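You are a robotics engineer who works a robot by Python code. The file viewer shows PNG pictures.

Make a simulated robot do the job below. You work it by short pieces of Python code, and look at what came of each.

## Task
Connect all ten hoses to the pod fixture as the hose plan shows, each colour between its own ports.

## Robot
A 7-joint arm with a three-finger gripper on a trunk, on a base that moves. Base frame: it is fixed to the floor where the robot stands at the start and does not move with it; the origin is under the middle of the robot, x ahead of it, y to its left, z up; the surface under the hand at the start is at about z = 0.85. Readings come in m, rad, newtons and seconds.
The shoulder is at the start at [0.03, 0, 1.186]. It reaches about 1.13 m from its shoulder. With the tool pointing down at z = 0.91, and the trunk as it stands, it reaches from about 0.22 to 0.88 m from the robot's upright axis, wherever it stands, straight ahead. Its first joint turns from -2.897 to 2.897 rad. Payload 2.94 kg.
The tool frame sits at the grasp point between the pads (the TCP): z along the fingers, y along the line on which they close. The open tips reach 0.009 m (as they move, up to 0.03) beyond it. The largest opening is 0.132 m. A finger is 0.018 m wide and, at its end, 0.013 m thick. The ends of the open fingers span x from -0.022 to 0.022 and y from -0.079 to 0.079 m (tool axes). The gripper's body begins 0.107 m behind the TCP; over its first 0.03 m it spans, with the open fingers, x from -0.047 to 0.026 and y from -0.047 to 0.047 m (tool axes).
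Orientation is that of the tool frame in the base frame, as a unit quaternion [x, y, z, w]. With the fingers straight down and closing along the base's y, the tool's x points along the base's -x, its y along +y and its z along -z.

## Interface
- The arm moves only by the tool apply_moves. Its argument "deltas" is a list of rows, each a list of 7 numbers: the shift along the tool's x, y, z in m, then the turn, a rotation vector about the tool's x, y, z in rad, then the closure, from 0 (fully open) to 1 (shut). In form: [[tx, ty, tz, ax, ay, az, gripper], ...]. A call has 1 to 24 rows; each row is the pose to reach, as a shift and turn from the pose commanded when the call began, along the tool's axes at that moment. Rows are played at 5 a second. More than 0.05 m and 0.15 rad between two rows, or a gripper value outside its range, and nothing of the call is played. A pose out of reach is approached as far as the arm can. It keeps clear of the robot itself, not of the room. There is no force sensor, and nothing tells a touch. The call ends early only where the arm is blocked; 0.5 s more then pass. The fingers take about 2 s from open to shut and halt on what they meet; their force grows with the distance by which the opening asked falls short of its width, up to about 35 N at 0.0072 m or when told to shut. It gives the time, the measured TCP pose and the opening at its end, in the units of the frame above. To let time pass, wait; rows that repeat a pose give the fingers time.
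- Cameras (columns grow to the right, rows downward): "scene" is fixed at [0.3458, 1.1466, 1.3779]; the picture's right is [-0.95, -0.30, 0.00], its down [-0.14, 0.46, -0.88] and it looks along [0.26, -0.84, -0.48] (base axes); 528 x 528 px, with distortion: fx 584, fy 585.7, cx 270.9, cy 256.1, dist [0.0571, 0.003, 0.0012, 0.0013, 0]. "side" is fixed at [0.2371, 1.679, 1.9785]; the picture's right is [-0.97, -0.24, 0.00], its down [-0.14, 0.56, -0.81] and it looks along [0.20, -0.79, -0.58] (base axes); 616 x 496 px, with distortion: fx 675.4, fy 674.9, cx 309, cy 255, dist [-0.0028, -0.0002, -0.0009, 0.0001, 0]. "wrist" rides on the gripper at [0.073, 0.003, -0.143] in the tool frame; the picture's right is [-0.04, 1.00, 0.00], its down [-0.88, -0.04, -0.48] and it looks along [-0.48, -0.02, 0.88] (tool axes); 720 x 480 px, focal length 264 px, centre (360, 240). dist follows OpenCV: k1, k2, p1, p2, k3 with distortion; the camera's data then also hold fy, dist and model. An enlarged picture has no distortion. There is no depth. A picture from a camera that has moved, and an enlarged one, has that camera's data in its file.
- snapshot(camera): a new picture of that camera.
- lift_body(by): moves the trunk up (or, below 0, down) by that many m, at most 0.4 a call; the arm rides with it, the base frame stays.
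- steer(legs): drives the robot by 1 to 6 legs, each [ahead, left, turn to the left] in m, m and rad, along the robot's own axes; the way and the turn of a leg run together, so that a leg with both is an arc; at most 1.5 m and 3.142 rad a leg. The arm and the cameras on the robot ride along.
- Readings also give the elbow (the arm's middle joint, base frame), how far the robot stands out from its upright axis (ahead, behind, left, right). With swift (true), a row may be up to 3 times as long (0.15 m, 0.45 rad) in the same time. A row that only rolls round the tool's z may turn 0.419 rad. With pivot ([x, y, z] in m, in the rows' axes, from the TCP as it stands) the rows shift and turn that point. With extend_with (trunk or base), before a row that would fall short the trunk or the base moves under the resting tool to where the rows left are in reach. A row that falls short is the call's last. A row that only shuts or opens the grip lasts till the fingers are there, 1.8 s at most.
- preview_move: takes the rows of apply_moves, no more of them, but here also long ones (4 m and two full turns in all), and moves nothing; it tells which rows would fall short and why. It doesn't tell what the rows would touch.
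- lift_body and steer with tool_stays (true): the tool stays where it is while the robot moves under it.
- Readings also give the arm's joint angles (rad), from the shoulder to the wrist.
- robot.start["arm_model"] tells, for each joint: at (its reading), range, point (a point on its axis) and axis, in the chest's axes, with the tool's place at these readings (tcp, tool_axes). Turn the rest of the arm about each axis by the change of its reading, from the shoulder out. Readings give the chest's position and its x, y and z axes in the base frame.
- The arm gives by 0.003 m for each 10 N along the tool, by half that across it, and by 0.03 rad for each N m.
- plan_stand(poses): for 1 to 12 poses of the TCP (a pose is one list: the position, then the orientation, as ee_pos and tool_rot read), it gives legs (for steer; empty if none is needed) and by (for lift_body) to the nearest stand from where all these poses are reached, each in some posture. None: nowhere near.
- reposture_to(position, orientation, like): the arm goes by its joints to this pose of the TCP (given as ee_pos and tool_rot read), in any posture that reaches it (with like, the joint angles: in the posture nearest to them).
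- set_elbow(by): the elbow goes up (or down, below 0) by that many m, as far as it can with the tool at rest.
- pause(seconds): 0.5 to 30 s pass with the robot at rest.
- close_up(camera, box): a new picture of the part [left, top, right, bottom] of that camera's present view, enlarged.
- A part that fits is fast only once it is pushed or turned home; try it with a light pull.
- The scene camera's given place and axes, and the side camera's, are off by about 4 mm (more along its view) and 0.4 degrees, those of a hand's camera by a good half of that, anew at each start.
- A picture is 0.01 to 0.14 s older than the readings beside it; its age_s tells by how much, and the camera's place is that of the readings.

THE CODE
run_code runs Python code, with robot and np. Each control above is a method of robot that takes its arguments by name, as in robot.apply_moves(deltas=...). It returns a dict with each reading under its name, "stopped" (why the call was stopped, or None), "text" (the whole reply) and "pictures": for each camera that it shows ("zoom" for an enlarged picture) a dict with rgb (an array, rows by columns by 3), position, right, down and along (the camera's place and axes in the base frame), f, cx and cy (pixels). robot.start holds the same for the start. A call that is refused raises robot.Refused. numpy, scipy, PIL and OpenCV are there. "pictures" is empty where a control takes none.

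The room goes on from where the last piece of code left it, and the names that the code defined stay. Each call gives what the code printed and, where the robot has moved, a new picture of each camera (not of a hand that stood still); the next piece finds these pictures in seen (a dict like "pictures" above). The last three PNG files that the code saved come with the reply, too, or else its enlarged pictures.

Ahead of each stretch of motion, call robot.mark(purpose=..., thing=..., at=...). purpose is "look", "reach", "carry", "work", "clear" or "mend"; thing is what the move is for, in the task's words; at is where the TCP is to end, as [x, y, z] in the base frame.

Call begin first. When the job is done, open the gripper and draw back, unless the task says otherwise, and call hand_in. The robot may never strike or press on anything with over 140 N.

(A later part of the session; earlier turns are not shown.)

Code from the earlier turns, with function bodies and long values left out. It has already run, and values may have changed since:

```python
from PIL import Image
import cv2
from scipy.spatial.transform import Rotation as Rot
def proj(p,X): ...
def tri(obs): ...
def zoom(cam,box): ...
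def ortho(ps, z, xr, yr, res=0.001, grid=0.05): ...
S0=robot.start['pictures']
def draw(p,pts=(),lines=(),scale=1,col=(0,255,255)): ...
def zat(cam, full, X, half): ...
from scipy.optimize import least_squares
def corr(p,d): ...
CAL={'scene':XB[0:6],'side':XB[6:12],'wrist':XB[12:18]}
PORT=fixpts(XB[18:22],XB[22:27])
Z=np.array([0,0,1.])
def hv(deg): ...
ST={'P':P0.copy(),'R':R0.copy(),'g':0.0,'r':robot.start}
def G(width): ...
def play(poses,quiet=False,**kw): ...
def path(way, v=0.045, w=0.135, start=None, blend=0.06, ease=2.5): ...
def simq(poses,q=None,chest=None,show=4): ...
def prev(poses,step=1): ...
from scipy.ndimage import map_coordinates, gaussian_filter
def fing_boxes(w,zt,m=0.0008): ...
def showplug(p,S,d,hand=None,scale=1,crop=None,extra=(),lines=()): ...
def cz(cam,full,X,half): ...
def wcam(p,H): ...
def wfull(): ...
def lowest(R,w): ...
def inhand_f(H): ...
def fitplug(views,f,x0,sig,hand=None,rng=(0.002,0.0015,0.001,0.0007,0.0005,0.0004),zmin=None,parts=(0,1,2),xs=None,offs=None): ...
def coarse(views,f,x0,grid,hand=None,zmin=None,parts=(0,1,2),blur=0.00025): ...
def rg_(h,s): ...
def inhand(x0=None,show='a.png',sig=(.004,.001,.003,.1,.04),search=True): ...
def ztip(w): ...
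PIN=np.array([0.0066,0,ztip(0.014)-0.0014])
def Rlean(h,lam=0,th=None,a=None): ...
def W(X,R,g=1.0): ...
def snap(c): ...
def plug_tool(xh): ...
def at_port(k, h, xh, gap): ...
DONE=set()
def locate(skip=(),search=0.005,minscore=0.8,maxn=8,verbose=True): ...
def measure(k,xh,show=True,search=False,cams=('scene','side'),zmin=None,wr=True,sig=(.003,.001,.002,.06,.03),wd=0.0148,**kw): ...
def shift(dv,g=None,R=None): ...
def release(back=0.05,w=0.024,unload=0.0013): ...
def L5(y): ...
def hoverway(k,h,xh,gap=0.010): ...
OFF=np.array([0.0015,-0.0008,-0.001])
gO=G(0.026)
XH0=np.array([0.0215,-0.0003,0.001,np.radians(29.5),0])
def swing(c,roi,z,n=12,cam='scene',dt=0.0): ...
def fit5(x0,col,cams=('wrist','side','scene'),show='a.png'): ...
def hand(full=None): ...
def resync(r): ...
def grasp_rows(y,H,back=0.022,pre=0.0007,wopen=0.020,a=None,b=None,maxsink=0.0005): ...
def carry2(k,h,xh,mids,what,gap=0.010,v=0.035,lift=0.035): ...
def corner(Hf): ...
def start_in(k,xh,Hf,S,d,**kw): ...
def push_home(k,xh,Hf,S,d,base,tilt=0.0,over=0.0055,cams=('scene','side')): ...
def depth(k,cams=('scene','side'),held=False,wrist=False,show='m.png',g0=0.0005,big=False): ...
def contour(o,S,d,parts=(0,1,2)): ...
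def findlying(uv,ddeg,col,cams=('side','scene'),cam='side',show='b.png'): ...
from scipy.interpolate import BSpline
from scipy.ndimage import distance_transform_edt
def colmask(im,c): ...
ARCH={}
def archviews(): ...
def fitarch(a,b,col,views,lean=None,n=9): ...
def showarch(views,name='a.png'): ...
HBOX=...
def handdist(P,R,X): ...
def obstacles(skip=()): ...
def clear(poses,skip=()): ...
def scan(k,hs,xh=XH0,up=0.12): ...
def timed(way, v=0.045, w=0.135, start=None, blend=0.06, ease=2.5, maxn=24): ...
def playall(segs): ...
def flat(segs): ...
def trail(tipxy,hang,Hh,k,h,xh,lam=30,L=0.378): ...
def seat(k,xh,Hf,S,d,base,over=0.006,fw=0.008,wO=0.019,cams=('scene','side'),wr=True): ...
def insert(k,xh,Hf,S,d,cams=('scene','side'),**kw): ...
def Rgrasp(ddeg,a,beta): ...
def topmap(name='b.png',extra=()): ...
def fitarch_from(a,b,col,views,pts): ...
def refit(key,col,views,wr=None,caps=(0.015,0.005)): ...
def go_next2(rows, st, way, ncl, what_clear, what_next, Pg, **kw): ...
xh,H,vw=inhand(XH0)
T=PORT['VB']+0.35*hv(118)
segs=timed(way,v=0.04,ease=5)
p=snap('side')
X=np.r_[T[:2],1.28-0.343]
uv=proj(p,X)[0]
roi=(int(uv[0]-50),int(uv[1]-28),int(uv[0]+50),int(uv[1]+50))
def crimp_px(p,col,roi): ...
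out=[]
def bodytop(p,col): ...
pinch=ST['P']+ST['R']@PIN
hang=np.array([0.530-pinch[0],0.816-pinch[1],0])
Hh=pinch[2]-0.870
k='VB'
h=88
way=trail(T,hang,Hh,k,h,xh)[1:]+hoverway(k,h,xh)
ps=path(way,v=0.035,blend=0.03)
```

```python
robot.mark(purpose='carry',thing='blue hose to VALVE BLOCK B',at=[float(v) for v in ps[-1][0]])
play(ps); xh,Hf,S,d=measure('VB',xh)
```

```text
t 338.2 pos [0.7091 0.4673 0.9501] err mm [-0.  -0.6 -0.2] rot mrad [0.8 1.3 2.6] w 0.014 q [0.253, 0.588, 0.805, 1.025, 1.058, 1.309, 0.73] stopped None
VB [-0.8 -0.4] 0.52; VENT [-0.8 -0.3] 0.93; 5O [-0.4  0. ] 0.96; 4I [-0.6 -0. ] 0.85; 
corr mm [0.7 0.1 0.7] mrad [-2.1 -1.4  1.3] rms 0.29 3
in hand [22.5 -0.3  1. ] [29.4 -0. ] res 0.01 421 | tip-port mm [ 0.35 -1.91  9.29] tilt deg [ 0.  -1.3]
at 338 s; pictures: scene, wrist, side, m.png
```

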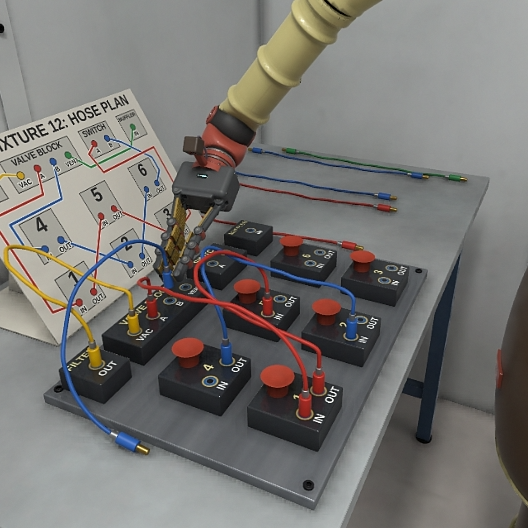

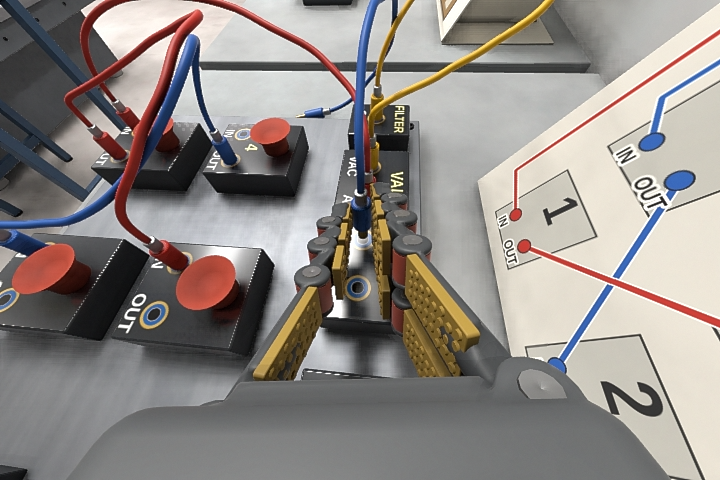

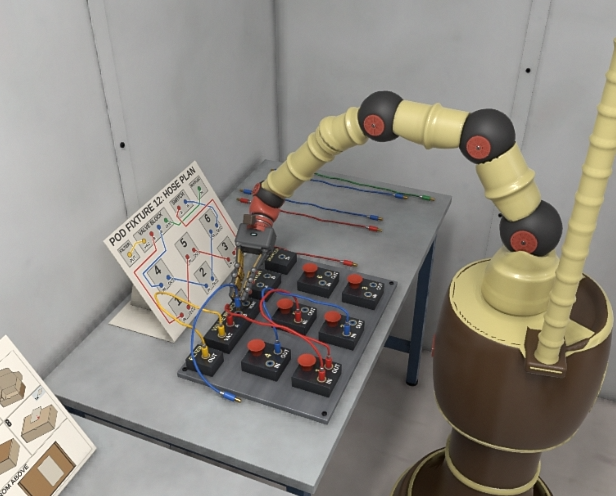

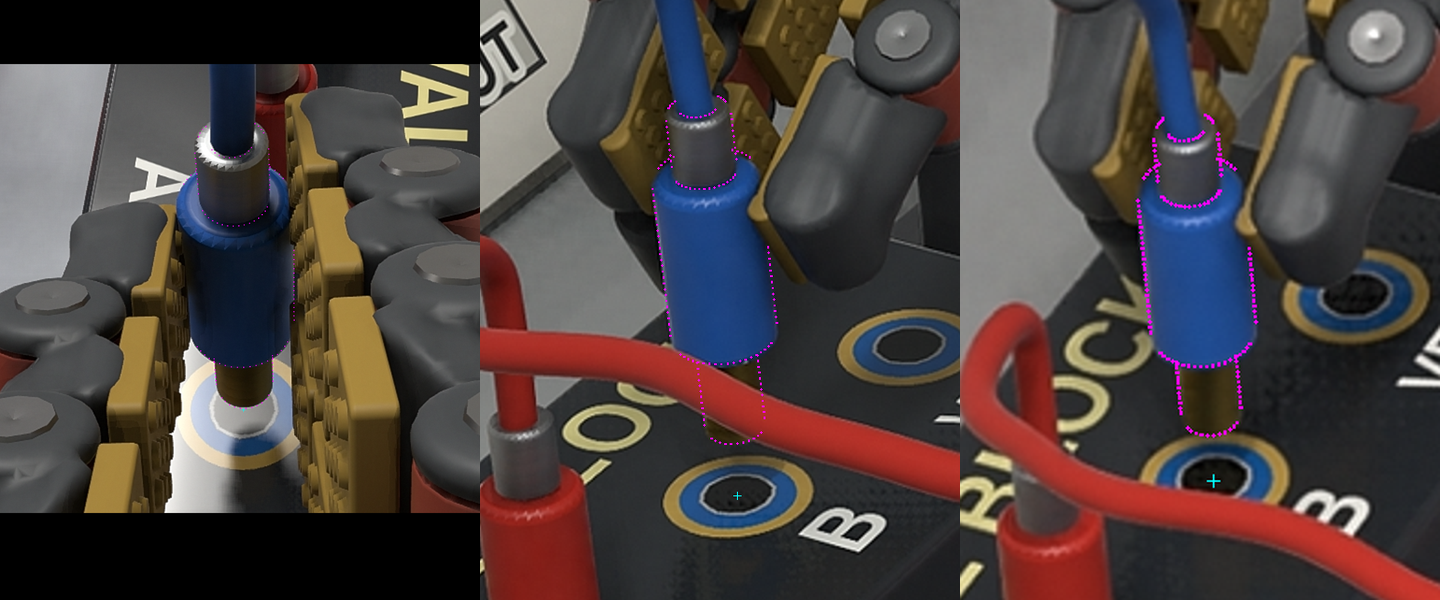

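```python
insert('VB',xh,Hf,S,d)
```

```text
t 339.7 pos [0.7089 0.4691 0.9358] err mm [0.2 0.3 0.9] rot mrad [ 0.6 -1.7  1.2] w 0.014 q [0.257, 0.611, 0.838, 0.981, 1.075, 1.321, 0.712] stopped None

corr mm [ 0.7 -0.9  0.9] mrad [-2.  -0.9  1.7] rms 0.34 3
in hand [22.7 -0.3  1.2] [29.2  0. ] res 0.01 363 | tip-port mm [ 0.09 -0.26 -4.38] tilt deg [ 0.2 -0.2]
corner minus shoulder mm -3.2

corr mm [ 0.6  0.5 -0.1] mrad [-1.4 -1.6  0.2] rms 0.27 3
in hand [22.7 -0.3  1.2] [29.  0.] res 0.01 334 | tip-port mm [ 0.12 -0.37 -9.08] tilt deg [0.2 0.1]
stage 1: arm gives 3.0 mm, corner 2.4 mm
t 344.1 pos [0.7103 0.4768 0.9301] err mm [1.3 0.1 4.4] rot mrad [9.6 1.8 3.3] w 0.014 q [0.244, 0.632, 0.833, 0.972, 1.087, 1.321, 0.71] stopped None

corr mm [ 0.6 -0.7  0.7] mrad [-2.  -1.1  1.3] rms 0.33 3
VB shoulder gap mm 0.44 at [ 0.1 -0.2] tilt [-0.8  1.1] res 0.01 193
pressed: arm gives 5.3 mm, finger corner 2.1 mm
t 344.7 pos [0.7103 0.4771 0.9302] err mm [ 1.3  0.4 -2.4] rot mrad [2.6 2.6 2.1] w 0.014 q [0.243, 0.621, 0.834, 0.981, 1.084, 1.314, 0.712] stopped None

corr mm [0.4 0.5 1.2] mrad [-3.6 -0.6  0.2] rms 0.41 3
VB shoulder gap mm -0.13 at [-0.  -0.1] tilt [-1.   0.5] res 0.02 187
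pulled: arm gives 1.4 mm, hand rose 0.2 mm
at 345 s; pictures: scene, wrist, side, m.png
```

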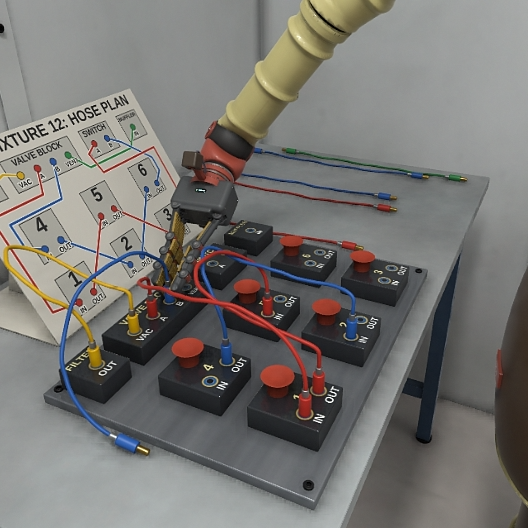

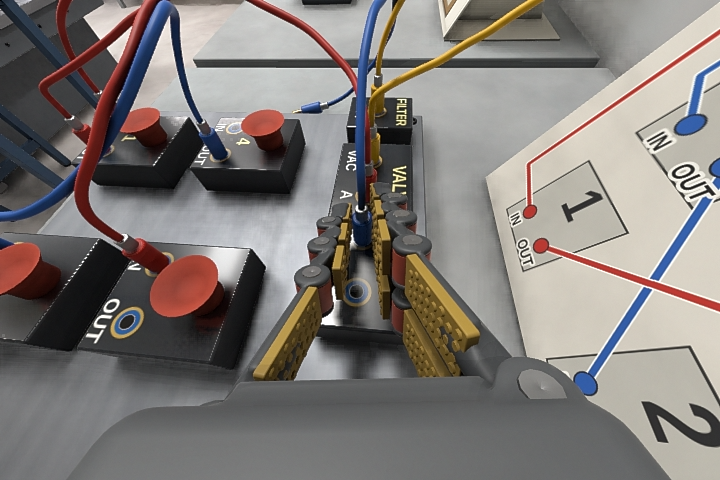

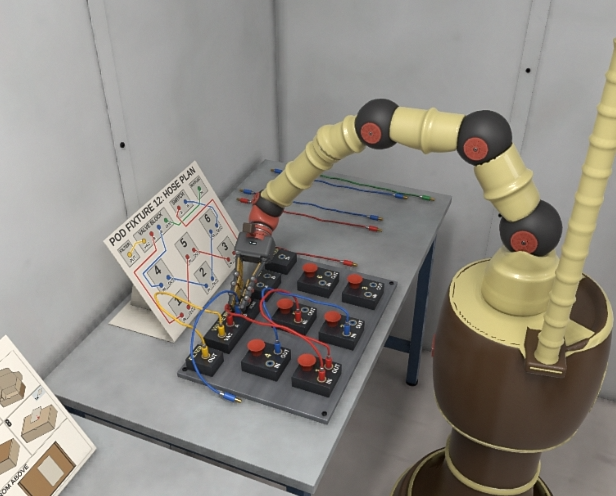

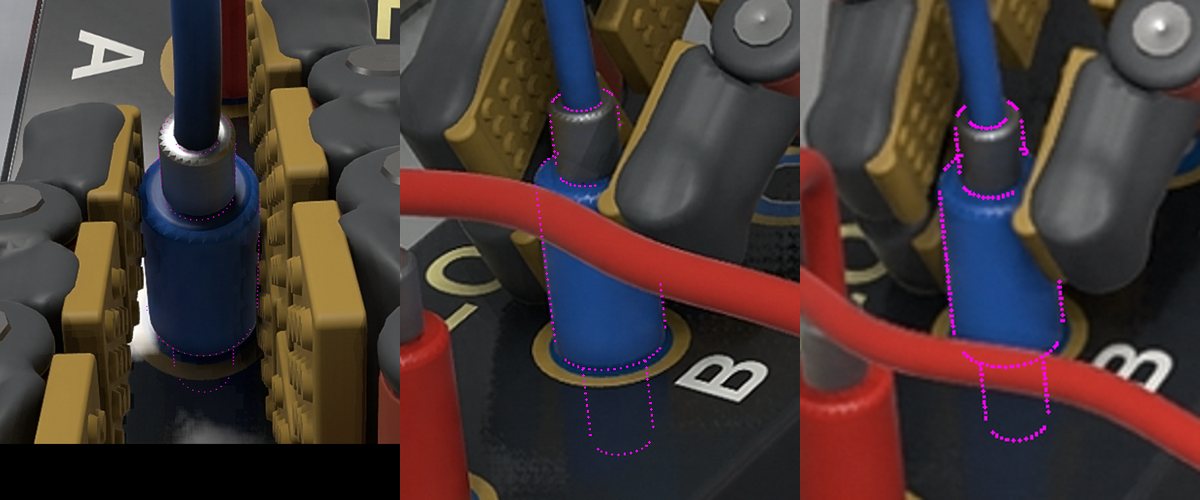

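```python
DONE.add('VB')
yR=findlying((229,397),170,'blue'); print(yR,fit5.ztab)
z1=zoom('scene',[40,230,260,480]); z2=zoom('side',[170,280,290,415])
Image.fromarray(np.hstack([z1['rgb'][:490],z2['rgb'][:490]])).save('c.png')
```

```text
plug [0.6523 0.7278] 176.7 table dz 0.1 mm, incline 11.4 deg res 0.00 325
[0.6523 0.7278 3.084  0.0026 0.1983] 0.8501413944614702
at 345 s; pictures: b.png, c.png
```

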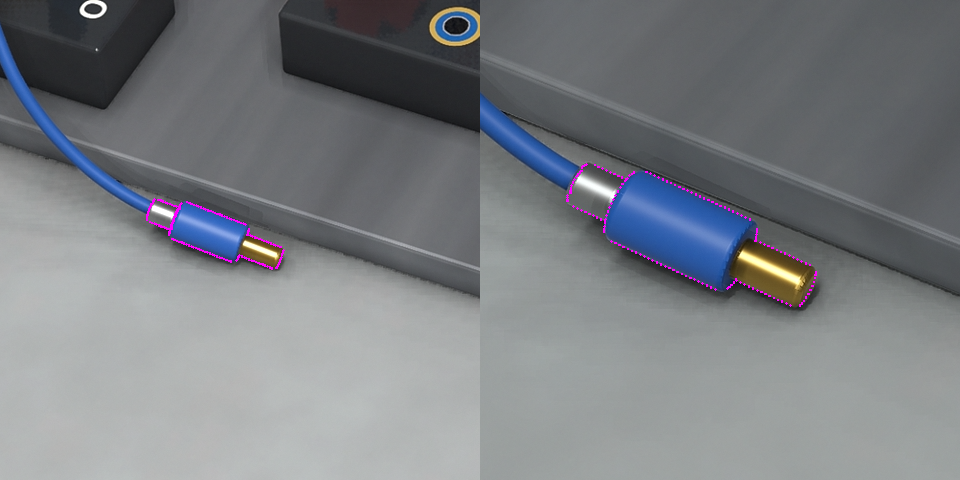

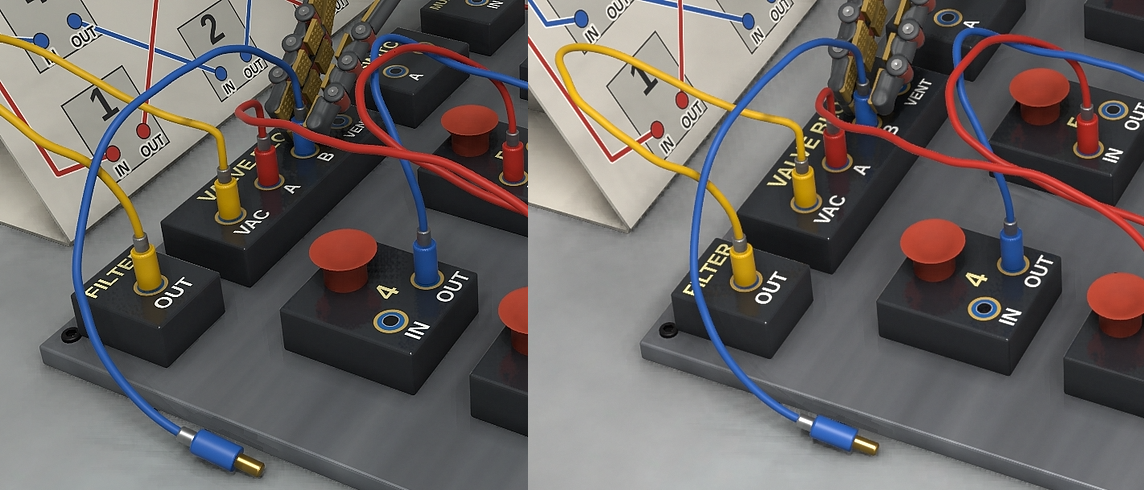

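```python
S,d=L5(yR)
pa=cz('scene',robot.snapshot(camera='scene')['pictures']['scene'],S,44); pb=cz('side',robot.snapshot(camera='side')['pictures']['side'],S,41)
I1=ortho(pa,0.85,(0.60,0.72),(0.67,0.77),res=0.0002,grid=0.01); I2=ortho(pb,0.85,(0.60,0.72),(0.67,0.77),res=0.0002,grid=0.01)
Image.fromarray(np.hstack([np.array(I1),np.array(I2)])).save('a.png')
# free hose fit
def fitfree(key,k,y,col,views,wr,pts):
    A=PORT[k]+Z*0.0365; S,d=L5(y); B=S-0.0365*d; n=len(pts)+4
    kn=np.r_[0,0,0,np.linspace(0,1,n-2),1,1,1]; t=np.linspace(0,1,60); M=BSpline.design_matrix(t,kn,3).toarray(); dts=[]; vs=list(views)+([wr] if wr else [])
    for p in vs:
        m=colmask(p['rgb'],col).astype(np.uint8); kk=19 if p is wr else 13; big=cv2.morphologyEx(m,cv2.MORPH_OPEN,np.ones((kk,kk),np.uint8)); m=(m>0)&(cv2.dilate(big,np.ones((3,3),np.uint8))==0)
        dts.append((distance_transform_edt(~m)-distance_transform_edt(m)).astype(np.float32))
    def ctrl(x): return np.r_[[A,A+Z*0.016],x.reshape(-1,3),[B-d*0.016,B]]
    def res(x,cap):
        C=ctrl(x); P=M@C; seg=np.linalg.norm(np.diff(P,axis=0),axis=1); out=[(seg-0.39/59)/0.001,np.diff(C,2,axis=0).ravel()/0.025]
        for p,dt in zip(vs,dts):
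            uv=proj(p,P); ok=(uv[:,0]>2)&(uv[:,0]<dt.shape[1]-2)&(uv[:,1]>2)&(uv[:,1]<dt.shape[0]-2)
            dd=np.maximum(map_coordinates(dt,[uv[:,1]-.5,uv[:,0]-.5],order=1,mode='nearest')+2.0,0)/p['f']*np.linalg.norm(P-p['position'],axis=1)
            out.append(ok*cap*np.tanh(dd/cap)/0.002)
        return np.concatenate(out)
    x=np.array(pts,float).ravel()
    for cap in(0.03,0.015,0.005): r=least_squares(res,x,args=(cap,),x_scale=0.01,diff_step=1e-4,max_nfev=40); x=r.x
    P=M@ctrl(x); ARCH[key]=P; print(key,'cost %.0f'%r.cost); return P
V_=archviews(); f,H=wfull()
P=fitfree('free','VB',yR,'blue',V_,f,[(0.712,0.52,0.995),(0.72,0.58,1.02),(0.73,0.65,1.01),(0.735,0.71,0.96),(0.725,0.73,0.90)])
print(P[::4]); showarch(V_,'b.png'); draw(f,lines=[P],scale=2,col=(0,255,0)).crop((400,0,1100,500)).save('c.png'); print(HBOX)
```

```text
free cost 51
[[0.7082 0.4949 0.9335]
 [0.7085 0.5007 0.9559]
 [0.7101 0.5157 0.9794]
 [0.7143 0.5362 0.9975]
 [0.7213 0.5601 1.0076]
 [0.7296 0.5861 1.0109]
 [0.7377 0.6133 1.0086]
 [0.743  0.6409 1.0017]
 [0.743  0.6682 0.991 ]
 [0.7388 0.6927 0.9765]
 [0.7336 0.7104 0.9577]
 [0.7289 0.7194 0.935 ]
 [0.7216 0.7229 0.9108]
 [0.7082 0.7245 0.888 ]
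 [0.6899 0.7257 0.8707]]
[((-0.024, -0.027, -0.04), (0.024, 0.027, 0.028)), ((-0.024, -0.045, -0.107), (0.024, 0.045, -0.04)), ((-0.026, -0.047, -0.18), (0.026, 0.047, -0.107)), ((-0.047, -0.025, -0.165), (-0.026, 0.025, -0.107)), ((-0.036, -0.036, -0.27), (0.036, 0.036, -0.18)), ((0.026, -0.008, -0.185), (0.07, 0.008, -0.15)), ((0.06, -0.016, -0.172), (0.095, 0.02, -0.135)), ((-0.045, -0.045, -0.315), (0.045, 0.045, -0.225))]
at 345 s; pictures: a.png, b.png, c.png
```

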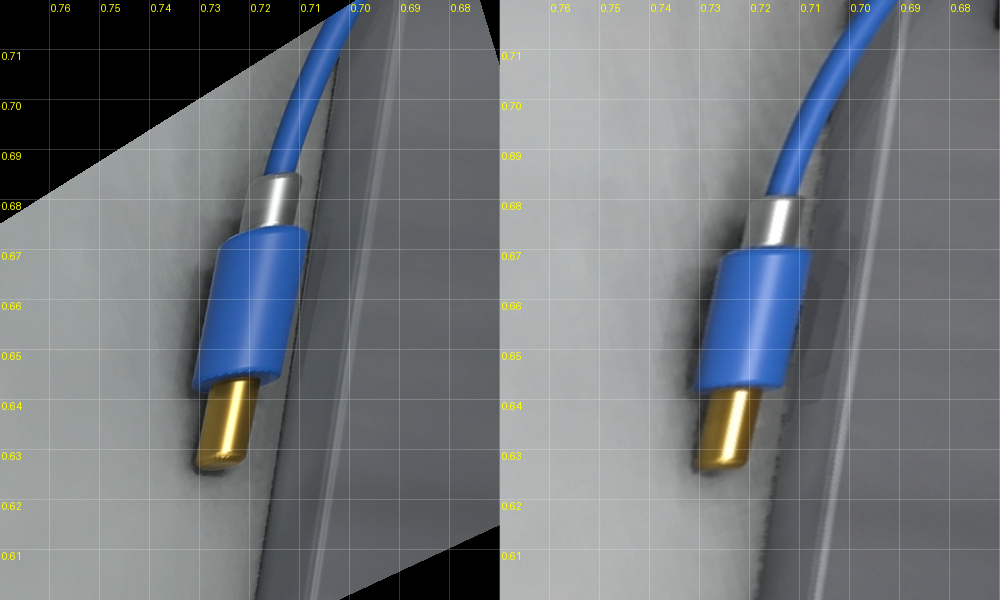

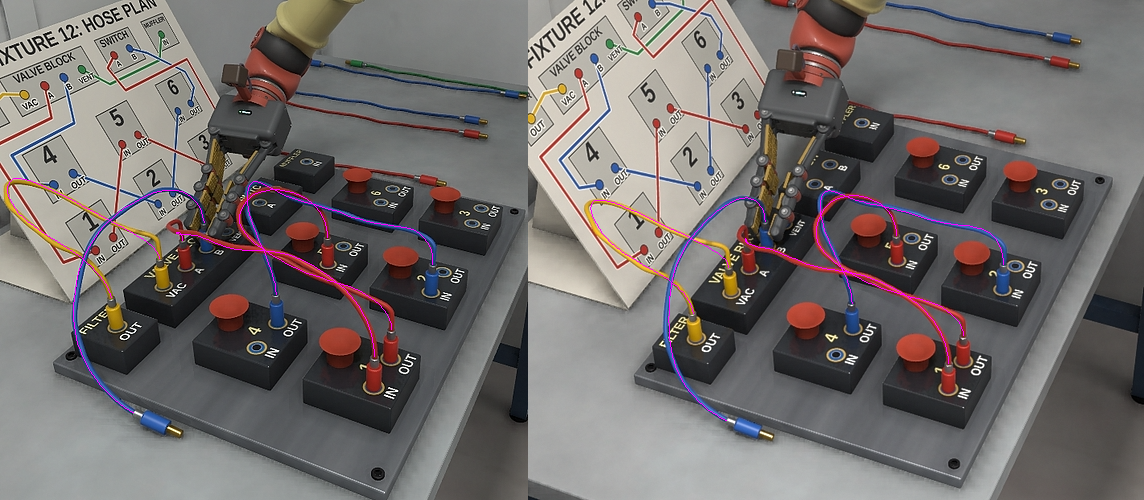

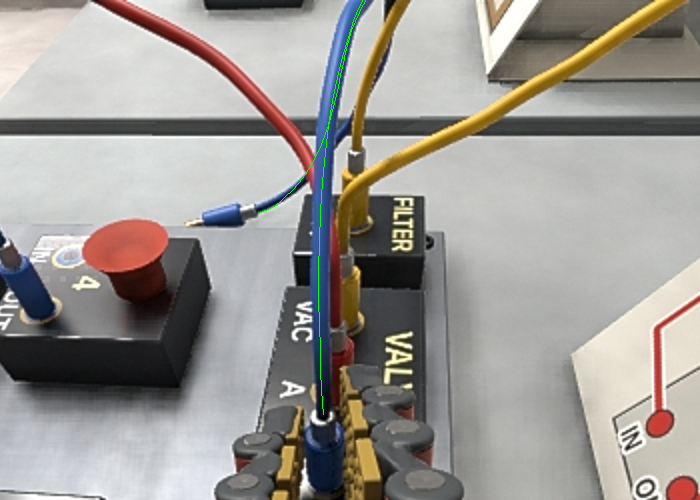

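```python
def Rg3(y,a,b):
    S,d=L5(y); R0=Rgrasp(np.degrees(y[2]),a,0.0); Rb=Rot.from_rotvec(d*np.radians(b)).as_matrix()
    if (((Rb@R0)[2,1])<0)!=(b<0): Rb=Rb.T
    return Rb@R0
def tips(P,R,w):
    zt=ztip(w); c=np.array([[.022,w/2,zt],[.022,w/2+.012,zt],[.004,w/2,zt],[.004,w/2+.012,zt],[-.004,w/2+.012,zt],[.009,-w/2,zt],[.009,-w/2-.012,zt]]); return P+c@R.T
edge=lambda X:(X[...,1]-(0.7095-(X[...,0]-0.66)*0.152))*0.989
S,d=L5(yR)
for a_,b_ in((12,16),(12,20),(12,24),(17,20)):
    R=Rg3(yR,a_,b_); P=S-0.022*d-R@PIN; print(a_,b_,'clear',clear([(P,R,1)]))
    for w in(0.019,0.0145):
        t=tips(P,R,w); print('  w',w,'edge',np.round(edge(t)*1e3,1),'z',np.round((t[:,2]-0.85)*1e3,1))
Rg=Rg3(yR,12,20); Pg=S-0.022*d-Rg@PIN
rows,st,wb=release(unload=ST['pull'],back=0.05,w=0.022)
way=[wb,W((0.69,0.42,1.06),Rlean(100,25),gO),W((0.66,0.48,1.17),Rlean(150,70),gO),W((0.64,0.62,1.19),Rlean(225,95),gO),W((0.66,0.75,1.12),Rlean(310,105),gO),(Pg-0.12*Rg[:,2],Rg,gO),(Pg-0.04*Rg[:,2],Rg,gO)]
ps=path(way,start=st); print(len(ps)); simq(ps,show=3); print(clear(ps[2:],skip=('VB',)))
```

```text
12 16 clear {'free': 0}
  w 0.019 edge [ 7.8 -3.8  8.1 -3.4 -3.3 26.3 37.9] z [ 8.9 12.1 12.4 15.6 17.1  6.3  3. ]
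  w 0.0145 edge [10.1 -1.4 10.5 -1.1 -0.9 24.3 35.9] z [ 8.9 12.2 12.4 15.6 17.2  7.5  4.3]
12 20 clear {'free': 0}
  w 0.019 edge [ 7.4 -3.9  8.2 -3.1 -2.7 25.9 37.2] z [ 9.7 13.7 13.  17.  18.5  5.7  1.7]
  w 0.0145 edge [ 9.8 -1.5 10.6 -0.7 -0.4 24.  35.3] z [ 9.6 13.6 12.9 16.9 18.4  7.1  3.1]
12 24 clear {'free': 0}
  w 0.019 edge [ 7.1 -3.9  8.4 -2.6 -2.  25.5 36.5] z [10.5 15.3 13.6 18.4 19.8  5.2  0.4]
  w 0.0145 edge [ 9.5 -1.5 10.7 -0.3  0.3 23.7 34.7] z [10.2 15.  13.3 18.1 19.5  6.7  1.9]
17 20 clear {'free': 0}
  w 0.019 edge [ 7.  -4.3  8.3 -3.  -2.4 25.9 37.2] z [ 8.5 12.5 13.3 17.3 19.4  5.6  1.5]
  w 0.0145 edge [ 9.3 -2.  10.7 -0.6 -0.1 24.  35.3] z [ 8.4 12.4 13.1 17.1 19.3  6.9  2.9]
47
0 [0.7087 0.4693 0.9362] [0.25 0.63 0.83 0.97 1.07 1.32 0.72] 
3 [0.7013 0.4185 1.0119] [0.28 0.48 0.76 1.01 0.83 1.34 0.83] 
6 [0.69   0.4087 1.0904] [0.19 0.33 0.69 1.04 0.5  1.33 0.92] 
9 [0.679  0.4361 1.1319] [0.05 0.18 0.7  1.1  0.27 1.25 0.84] 
12 [0.668  0.4636 1.1733] [-0.09  0.04  0.72  1.17  0.02  1.16  0.78] 
15 [0.6581 0.4962 1.199 ] [-0.2  -0.11  0.76  1.27 -0.11  1.02  0.61] 
18 [0.6498 0.5357 1.2044] [-0.23 -0.23  0.81  1.36 -0.    0.83  0.21] 
21 [0.6414 0.5751 1.2098] [-0.23 -0.31  0.86  1.42  0.22  0.7  -0.3 ] 
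24 [0.6346 0.6141 1.2131] [-0.22 -0.35  0.94  1.39  0.52  0.7  -0.9 ] 
27 [0.6432 0.6484 1.195 ] [-0.17 -0.2   0.97  1.22  0.72  0.93 -1.39] 
30 [0.6527 0.6824 1.1756] [-0.18  0.03  0.93  1.01  0.77  1.2  -1.71] 
33 [0.6623 0.7164 1.1561] [-0.22  0.33  0.82  0.77  0.74  1.47 -1.95] 
36 [0.6712 0.7435 1.1254] [-0.29  0.63  0.65  0.54  0.6   1.69 -2.11] 
39 [0.679  0.7559 1.0706] [-0.41  0.82  0.54  0.41  0.29  1.75 -2.22] 
42 [0.6867 0.7683 1.0157] [-0.54  0.95  0.48  0.34 -0.02  1.75 -2.35] 
45 [0.6725 0.7511 0.9317] [-0.57  0.9   0.64  0.4  -0.13  1.57 -2.38] 
46 [0.6704 0.7484 0.9234] [-0.57  0.89  0.66  0.41 -0.13  1.55 -2.38] 
{'free': 21}
at 345 s; pictures: none, as the robot has not moved
```

```python
way=[wb,W((0.69,0.42,1.06),Rlean(100,25),gO),W((0.66,0.48,1.16),Rlean(150,68),gO),W((0.63,0.60,1.17),Rlean(225,92),gO),W((0.635,0.72,1.10),Rlean(310,103),gO),(Pg-0.05*Rg[:,2]+Z*0.05,Rg,gO),(Pg-0.04*Rg[:,2],Rg,gO)]
ps=path(way,start=st); simq(ps,show=5); c=clear(ps[2:],skip=('VB',)); print(c)
assert min(c.values(),default=99)>12
go_next2(rows,st,way,2,'blue hose at VALVE BLOCK B','free end of the blue hose',Pg)
y,H=fit5(yR,'blue')
```

```text
0 [0.7087 0.4693 0.9362] [0.25 0.63 0.83 0.97 1.07 1.32 0.72] 
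5 [0.6937 0.4036 1.0729] [0.23 0.37 0.7  1.03 0.59 1.35 0.94] 
10 [0.6753 0.4463 1.1417] [0.01 0.14 0.71 1.12 0.19 1.23 0.8 ] 
15 [0.6568 0.496  1.1879] [-0.19 -0.09  0.77  1.26 -0.08  1.02  0.56] 
20 [0.6379 0.5531 1.1923] [-0.21 -0.28  0.86  1.41  0.15  0.75 -0.18] 
25 [0.6266 0.6088 1.1864] [-0.17 -0.31  0.97  1.36  0.6   0.8  -1.15] 
30 [0.6352 0.661  1.154 ] [-0.16  0.01  0.95  1.06  0.73  1.2  -1.77] 
35 [0.6445 0.7113 1.1171] [-0.25  0.45  0.78  0.7   0.62  1.59 -2.15] 
40 [0.6633 0.7383 1.0275] [-0.46  0.74  0.63  0.49  0.12  1.65 -2.31] 
45 [0.6704 0.7484 0.9234] [-0.57  0.9   0.64  0.44 -0.13  1.54 -2.38] 
{'free': 21}
t 348.4 pos [0.6949 0.3979 1.0771] err mm [ 1.4 -2.2 -0.3] rot mrad [-2.2 -1.8  0.2] w 0.0261 q [0.23, 0.353, 0.705, 1.033, 0.571, 1.351, 0.953] stopped None
t 354.0 pos [0.6266 0.6009 1.1897] err mm [ 0.9 -1.8 -0.4] rot mrad [-1.8  0.4 -0.6] w 0.0261 q [-0.18, -0.344, 0.97, 1.379, 0.543, 0.766, -1.037] stopped None
t 358.9 pos [0.6719 0.7479 0.923 ] err mm [ 1.5 -0.5 -0.4] rot mrad [-2.6  1.   0. ] w 0.0261 q [-0.564, 0.871, 0.623, 0.496, -0.129, 1.522, -2.382] stopped None
plug [0.6514 0.7278] 177.4 table dz -0.3 mm, incline 12.4 deg res 0.07 162
at 359 s; pictures: scene, wrist, side, a.png
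```

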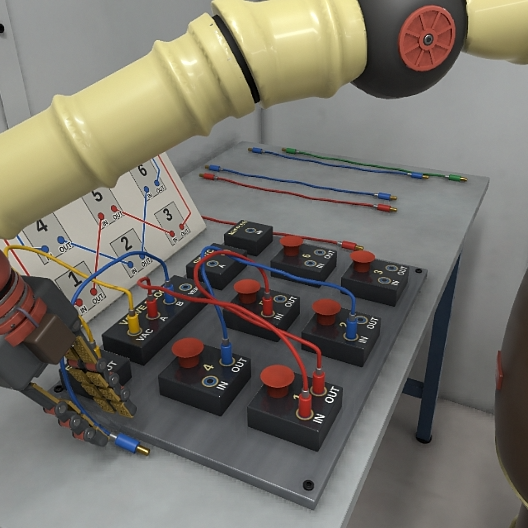

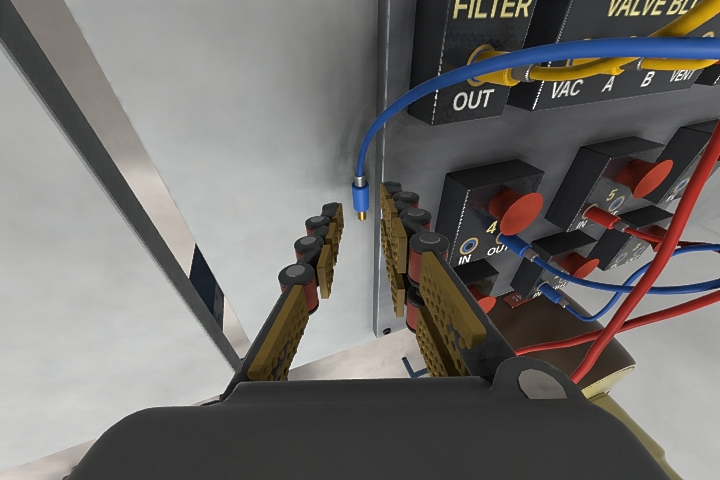

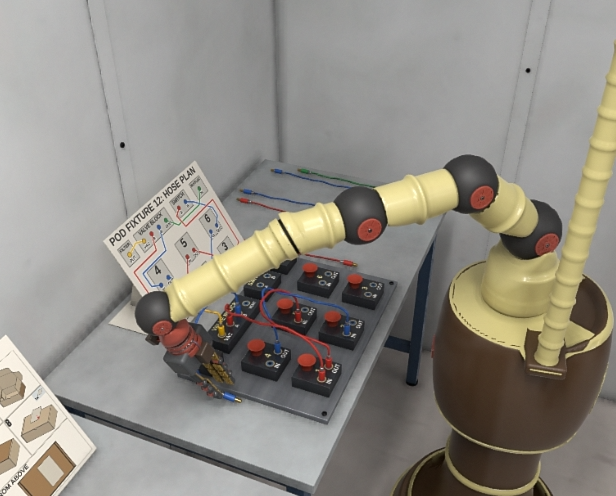

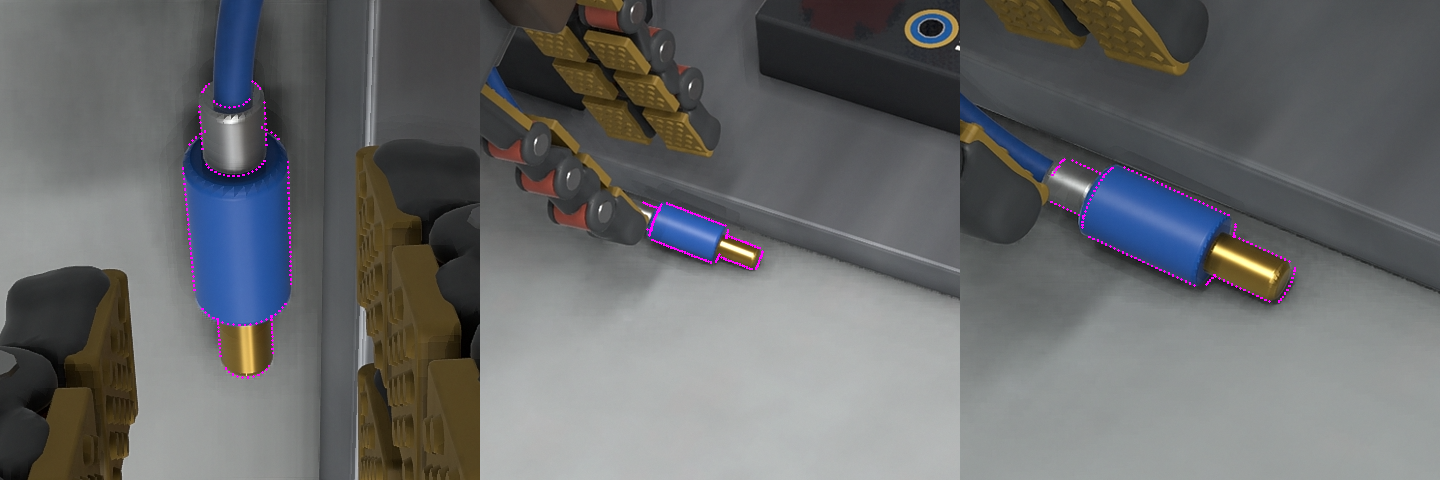

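```python
def grasp_rows2(y,H,a,b,back=0.022,pre=0.001,wopen=0.020,maxsink=0.0005):
    Rg=Rg3(y,a,b); S,d=L5(y); Pg=S-back*d-Rg@PIN; ztab=fit5.ztab; off=ST['P']-H[0]
    dt=Rg.T@d; n=Rg@np.array([dt[2],0,-dt[0]]); n/=np.linalg.norm(n)
    room=Pg[2]+lowest(Rg,0.014)-0.001-ztab; sink=min(room,maxsink); Pg=Pg+n*sink/abs(n[2])
    if room>maxsink+0.0005: pre=0
    up=max(ztab+0.0012-(Pg[2]+lowest(Rg,wopen)),0)
    P1=Pg+off+Z*up; P2=Pg+off-Z*pre; print('room %.1f sink %.1f up %.1f'%(room*1e3,sink*1e3,up*1e3),'in-hand angle %.1f'%np.degrees(np.arctan2(dt[2],-dt[0])))
    ps=path([(P1-0.02*Rg[:,2],Rg,G(wopen)),(P1,Rg,G(wopen))],v=0.016,w=0.1,blend=0.01,ease=1.5)
    return ps+([(P2,Rg,G(0.012))] if up+pre>0.0005 else [])+[(P2,Rg,1.0)]
play(grasp_rows2(y,H,12,20,wopen=0.0195))
x0=XH0.copy(); x0[3]=np.radians(24.4); xh,H,vw=inhand(x0)
```

```text
room 2.5 sink 0.5 up 0.0 in-hand angle 24.4
t 361.2 pos [0.6621 0.7377 0.884 ] err mm [ 0.6  1.  -1.2] rot mrad [ 1.1 -0.7  3.4] w 0.0138 q [-0.56, 0.85, 0.714, 0.492, -0.133, 1.447, -2.386] stopped None
in hand mm [27.08 -0.36 -0.63] deg [23.7 -0.1] res 0.058 111 sd [ 0.9  0.1  0.9 10.2  2.4]
at 361 s; pictures: scene, wrist, side, a.png
```

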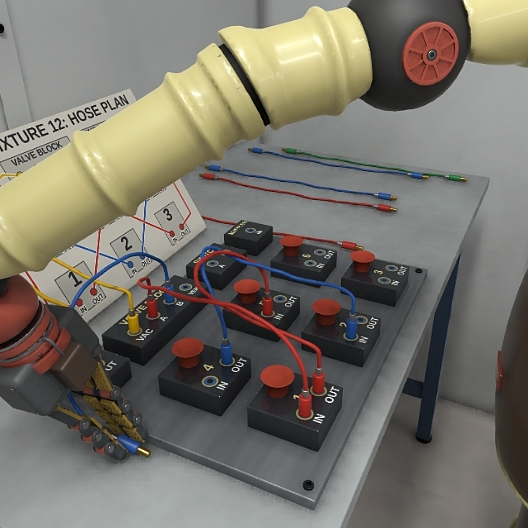

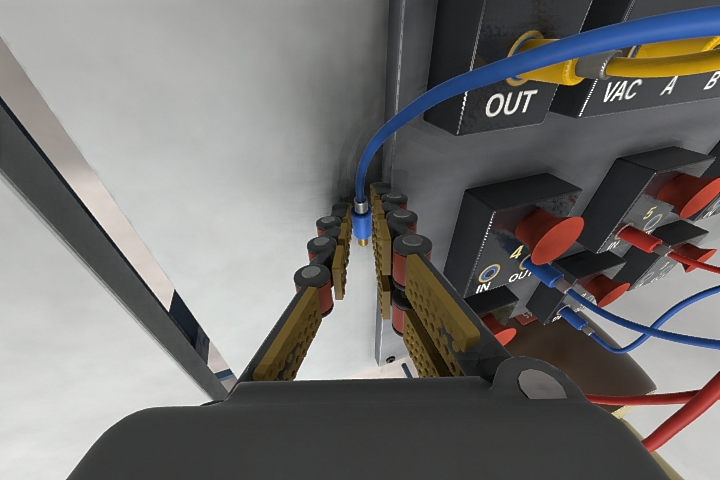

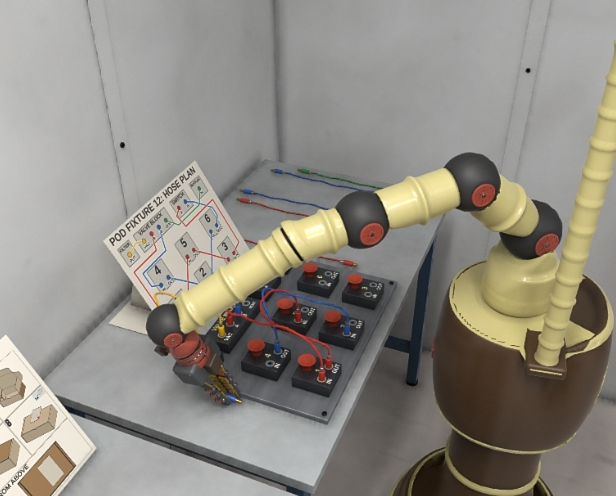

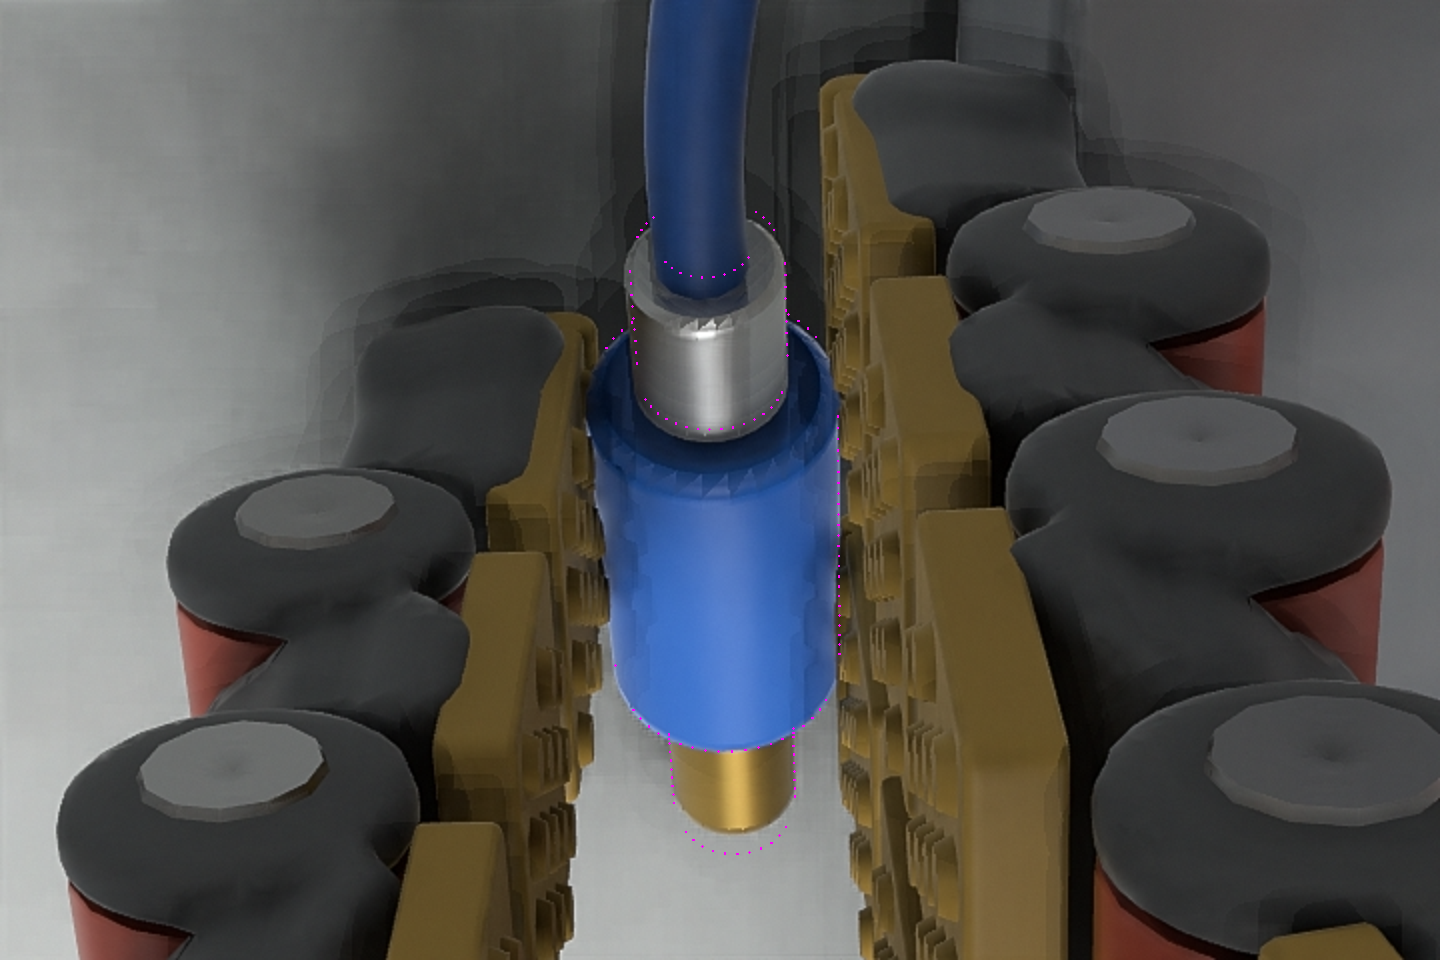

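```python
def inhand3(x0,cams=('scene','side'),loc=True,show='a.png'):
    if loc: Hf,f=locate(verbose=False)
    else: f,Hf=wfull()
    F=inhand_f(Hf); S,d=F(x0); H=hand(); raw=zat('wrist',f,inhand_f(H)(x0)[0]-0.008*d,40); views=[wcam(raw,Hf)]
    for c in cams: views.append(cz(c,robot.snapshot(camera=c)['pictures'][c],S,44 if c=='scene' else 41))
    hd=(Hf[0],Hf[1],0.0148,0.0274)
    xs=coarse(views,F,x0,[rg_(.006,.001),[0],rg_(.004,.001),rg_(.2,.04),[0]],hand=hd)
    x,e,n=fitplug(views,F,xs,(.004,.001,.003,.1,.04),hand=hd,xs=xs,rng=(0.0012,0.0008,0.0006,0.0005,0.0004))
    S,d=F(x); print('in hand',np.round(x[:3]*1e3,1),np.round(np.degrees(x[3:]),1),'res %.2f'%e,n,S,d)
    ims=[]
    for p in views:
        I=showplug(p,S,d,hand=hd,scale=2); u,v=proj(p,S-0.008*d)[0]*2; hh=0.035*p['f']/((S-p['position'])@p['along'])*2
        ims.append(np.array(I.crop((int(u-hh),int(v-hh),int(u+hh),int(v+hh))).resize((500,500),Image.LANCZOS)))
    Image.fromarray(np.hstack(ims)).save(show); return x
xh=inhand3(np.array([0.025,-0.0003,0.001,np.radians(28),0]))
```

```text
corr mm [ 1.2 -0.5 -0.4] mrad [ 0.4 -0.1 -0.7] rms 0.2 4
in hand [23.  -0.5 -4.7] [28.2 -0.2] res 0.03 331 [0.6375 0.7307 0.8577] [-0.9607  0.0206 -0.2767]
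at 361 s; pictures: a.png
```

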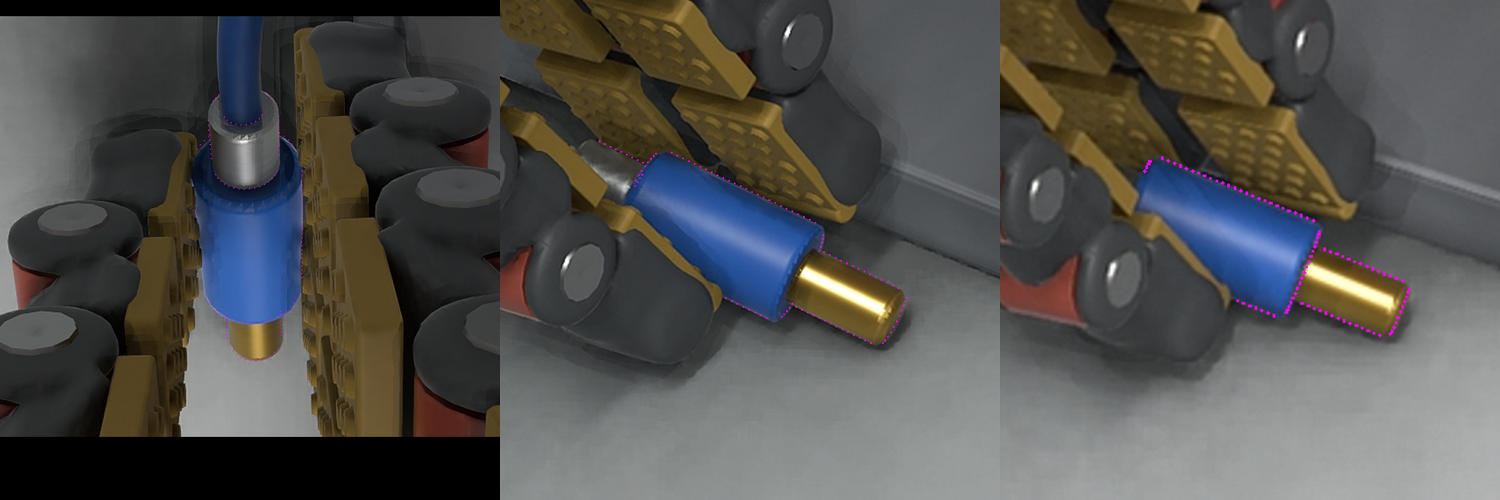

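```python
k='4I';h=-62; a=np.degrees(xh[3])
Ph,Rh,_=at_port(k,h,xh,0.011); Ph=Ph+OFF
way=[shift([0,0.004,0.035]),W((0.635,0.745,0.945),Rlean(-25,50,-5,a=a)),(Ph-0.085*hv(h-12)+Z*0.018,Rlean(-52,12,-30,a=a),1),(Ph-0.035*hv(h-8)+Z*0.006,Rh,1),(Ph,Rh,1)]
ps=path(way,blend=0.03,v=0.03); print(len(ps)); simq(ps,show=3); prev(ps)
for i in range(0,len(ps),2): print(i,ps[i][0]+ps[i][1]@PIN,clear(ps[i:i+1],skip=('free',)))
print(clear([at_port(k,h,xh,-0.0145)],skip=('free',)))
```

```text
16
0 [0.6615 0.7374 0.8912] [-0.56  0.86  0.7   0.48 -0.13  1.46 -2.39] 
3 [0.6429 0.7479 0.9445] [-0.62  0.56  0.88  0.63 -0.23  1.29 -2.21] 
6 [0.6072 0.7516 0.9681] [-0.75  0.28  1.1   0.78 -0.52  1.13 -1.71] 
9 [0.5703 0.7451 0.9688] [-0.88  0.24  1.21  0.79 -0.76  1.24 -1.17] 
12 [0.5589 0.7075 0.9608] [-0.92  0.34  1.25  0.73 -0.91  1.46 -0.78] 
15 [0.5742 0.66   0.9512] [-0.86  0.33  1.29  0.75 -0.97  1.45 -0.72] 
every row is in reach
0 [0.6618 0.7283 0.866 ] {}
2 [0.6566 0.7343 0.9044] {}
4 [0.6397 0.7427 0.9359] {}
6 [0.6193 0.7395 0.9476] {}
8 [0.5965 0.7319 0.9518] {}
10 [0.5725 0.7242 0.9565] {}
12 [0.5718 0.6855 0.9529] {}
14 [0.5844 0.6426 0.9458] {'VA-1I': 24, '1O-5I': 24, '4O-2I': 25, 'plug4O': 28, 'cups': 33}
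{'plug4O': 13, 'cups': 17, '4O-2I': 18, '1O-5I': 35, 'VA-1I': 38}
at 361 s; pictures: scene, wrist, side
```

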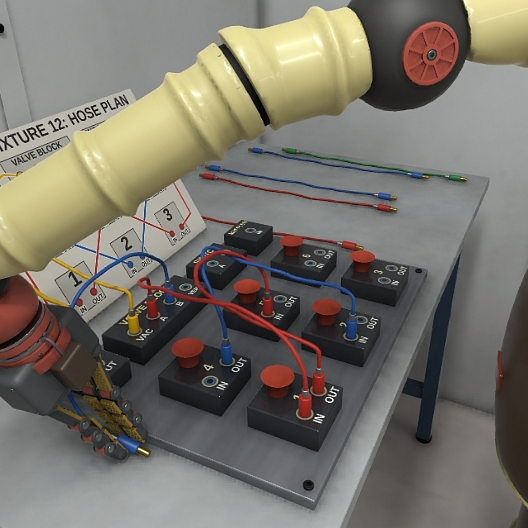

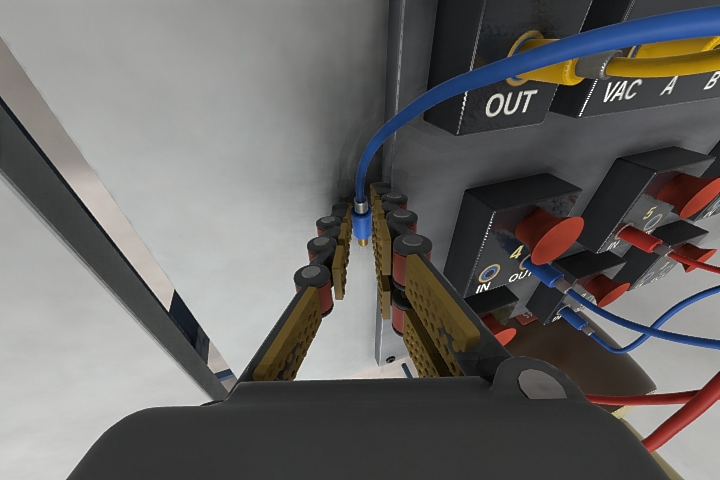

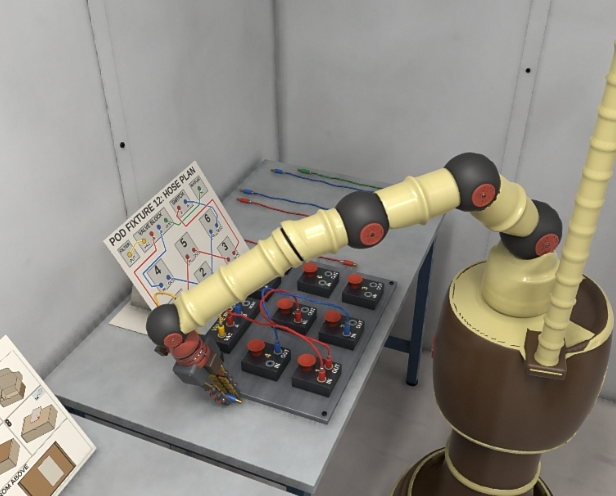

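```python
def vis(k,h,xh,gap=0.011):
    P,R,_=at_port(k,h,xh,gap); S,d=plug_tool(xh); S=P+R@S; d=R@d; out={}
    boxes=list(fing_boxes(0.0148,0.028))+HBOX[1:]
    for c in('scene','side'):
        o=S0[c]['position']; s=''
        for t in(0.0148,0.007,0,-0.01,-0.02,-0.03,-0.036):
            X=S+t*d; pts=X+np.linspace(0.008,0.45,200)[:,None]*((o-X)/np.linalg.norm(o-X)); x=(pts-P)@R
            hit=any(((x>np.array(lo))&(x<np.array(hi))).all(1).any() for lo,hi in boxes); s+='.' if hit else 'V'
        out[c]=s
    return out
print(fing_boxes(0.0148,0.028))
for h in(-95,-88,-80,-70,-60,-52,-45,-38): print(h,vis('4I',h,xh),clear([at_port('4I',h,xh,g) for g in(-0.0145,0,0.011)],skip=('free',)))
```

```text
[((-0.022799999999999997, 0.0066, -0.04), (-0.0032, 0.021400000000000002, 0.0288)), ((0.0032, 0.0066, -0.04), (0.022799999999999997, 0.021400000000000002, 0.0288)), ((-0.0098, -0.021400000000000002, -0.04), (0.0098, -0.0066, 0.0288))]
-95 {'scene': '.......', 'side': '......V'} {'cups': 5, 'plug4O': 21, '4O-2I': 27, '1O-5I': 31, 'VA-1I': 32}
-88 {'scene': '.......', 'side': '......V'} {'cups': 8, 'plug4O': 21, '4O-2I': 26, '1O-5I': 30, 'VA-1I': 34}
-80 {'scene': '.......', 'side': '.....V.'} {'cups': 11, 'plug4O': 19, '4O-2I': 25, '1O-5I': 27, 'VA-1I': 35}
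-70 {'scene': '......V', 'side': '.......'} {'cups': 14, 'plug4O': 16, '4O-2I': 22, '1O-5I': 24, 'VA-1I': 28}
-60 {'scene': '......V', 'side': '.....VV'} {'plug4O': 12, 'cups': 17, '4O-2I': 18, 'VA-1I': 19, '1O-5I': 21}
-52 {'scene': '......V', 'side': '.....VV'} {'plug4O': 8, 'VA-1I': 11, '4O-2I': 14, '1O-5I': 18, 'cups': 18, 'plug1I': 35}
-45 {'scene': '......V', 'side': '.....VV'} {'VA-1I': 4, 'plug4O': 7, 'cups': 9, '1O-5I': 11, '4O-2I': 12, 'plug1I': 24}
-38 {'scene': '......V', 'side': '.....VV'} {'VA-1I': 0, '1O-5I': 4, 'plug4O': 6, 'cups': 6, '4O-2I': 10, 'plug1I': 16}
at 361 s; pictures: none, as the robot has not moved
```

```python
k='4I';h=-60
Ph,Rh,_=at_port(k,h,xh,0.010); Ph=Ph+OFF
way=[shift([0,0.004,0.035]),W((0.635,0.745,0.945),Rlean(-25,50,-5,a=a)),(Ph-0.08*hv(h-16)+Z*0.018,Rlean(-52,12,-30,a=a),1),(Ph-0.035*hv(h-12)+Z*0.006,Rh,1),(Ph,Rh,1)]
ps=path(way,blend=0.03,v=0.03); print(clear(ps,skip=('free',)))
robot.mark(purpose='carry',thing='blue hose to pod 4 IN',at=[float(v) for v in Ph])
play(ps); xh0=xh.copy(); xh,Hf,S,d=measure('4I',xh,sig=(.001,.0005,.0007,.03,.02))
```

```text
{'4O-2I': 18, 'VA-1I': 21, 'plug4O': 21, '1O-5I': 22, 'cups': 27}
t 365.1 pos [0.5729 0.6571 0.9491] err mm [-0.7 -2.5 -1.1] rot mrad [-2.1 -0.6  2.8] w 0.0138 q [-0.864, 0.311, 1.279, 0.799, -0.998, 1.424, -0.705] stopped None
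4I [-0.1 -1.3] 0.65; 5O [-0.5 -1.8] 0.65; VENT [-3.8 -5. ] 0.23; 2O [-0.  -1.4] 0.57; SA [-0.2 -2.3] 0.95; 6I [-0.5 -2.5] 0.41; SB [-0.1 -2.6] 0.95; 3I [-0.7 -2.3] 0.55; 6O [-0.6 -2.8] 0.95; 
corr mm [ 0.4  1.4 -0. ] mrad [ 1.3 -0.   0.5] rms 0.25 3
in hand [22.3 -0.3 -5.4] [28.1  0.3] res 0.01 264 | tip-port mm [-1.23 -0.8   9.36] tilt deg [-0.3 -0.1]
at 365 s; pictures: scene, wrist, side, m.png
```

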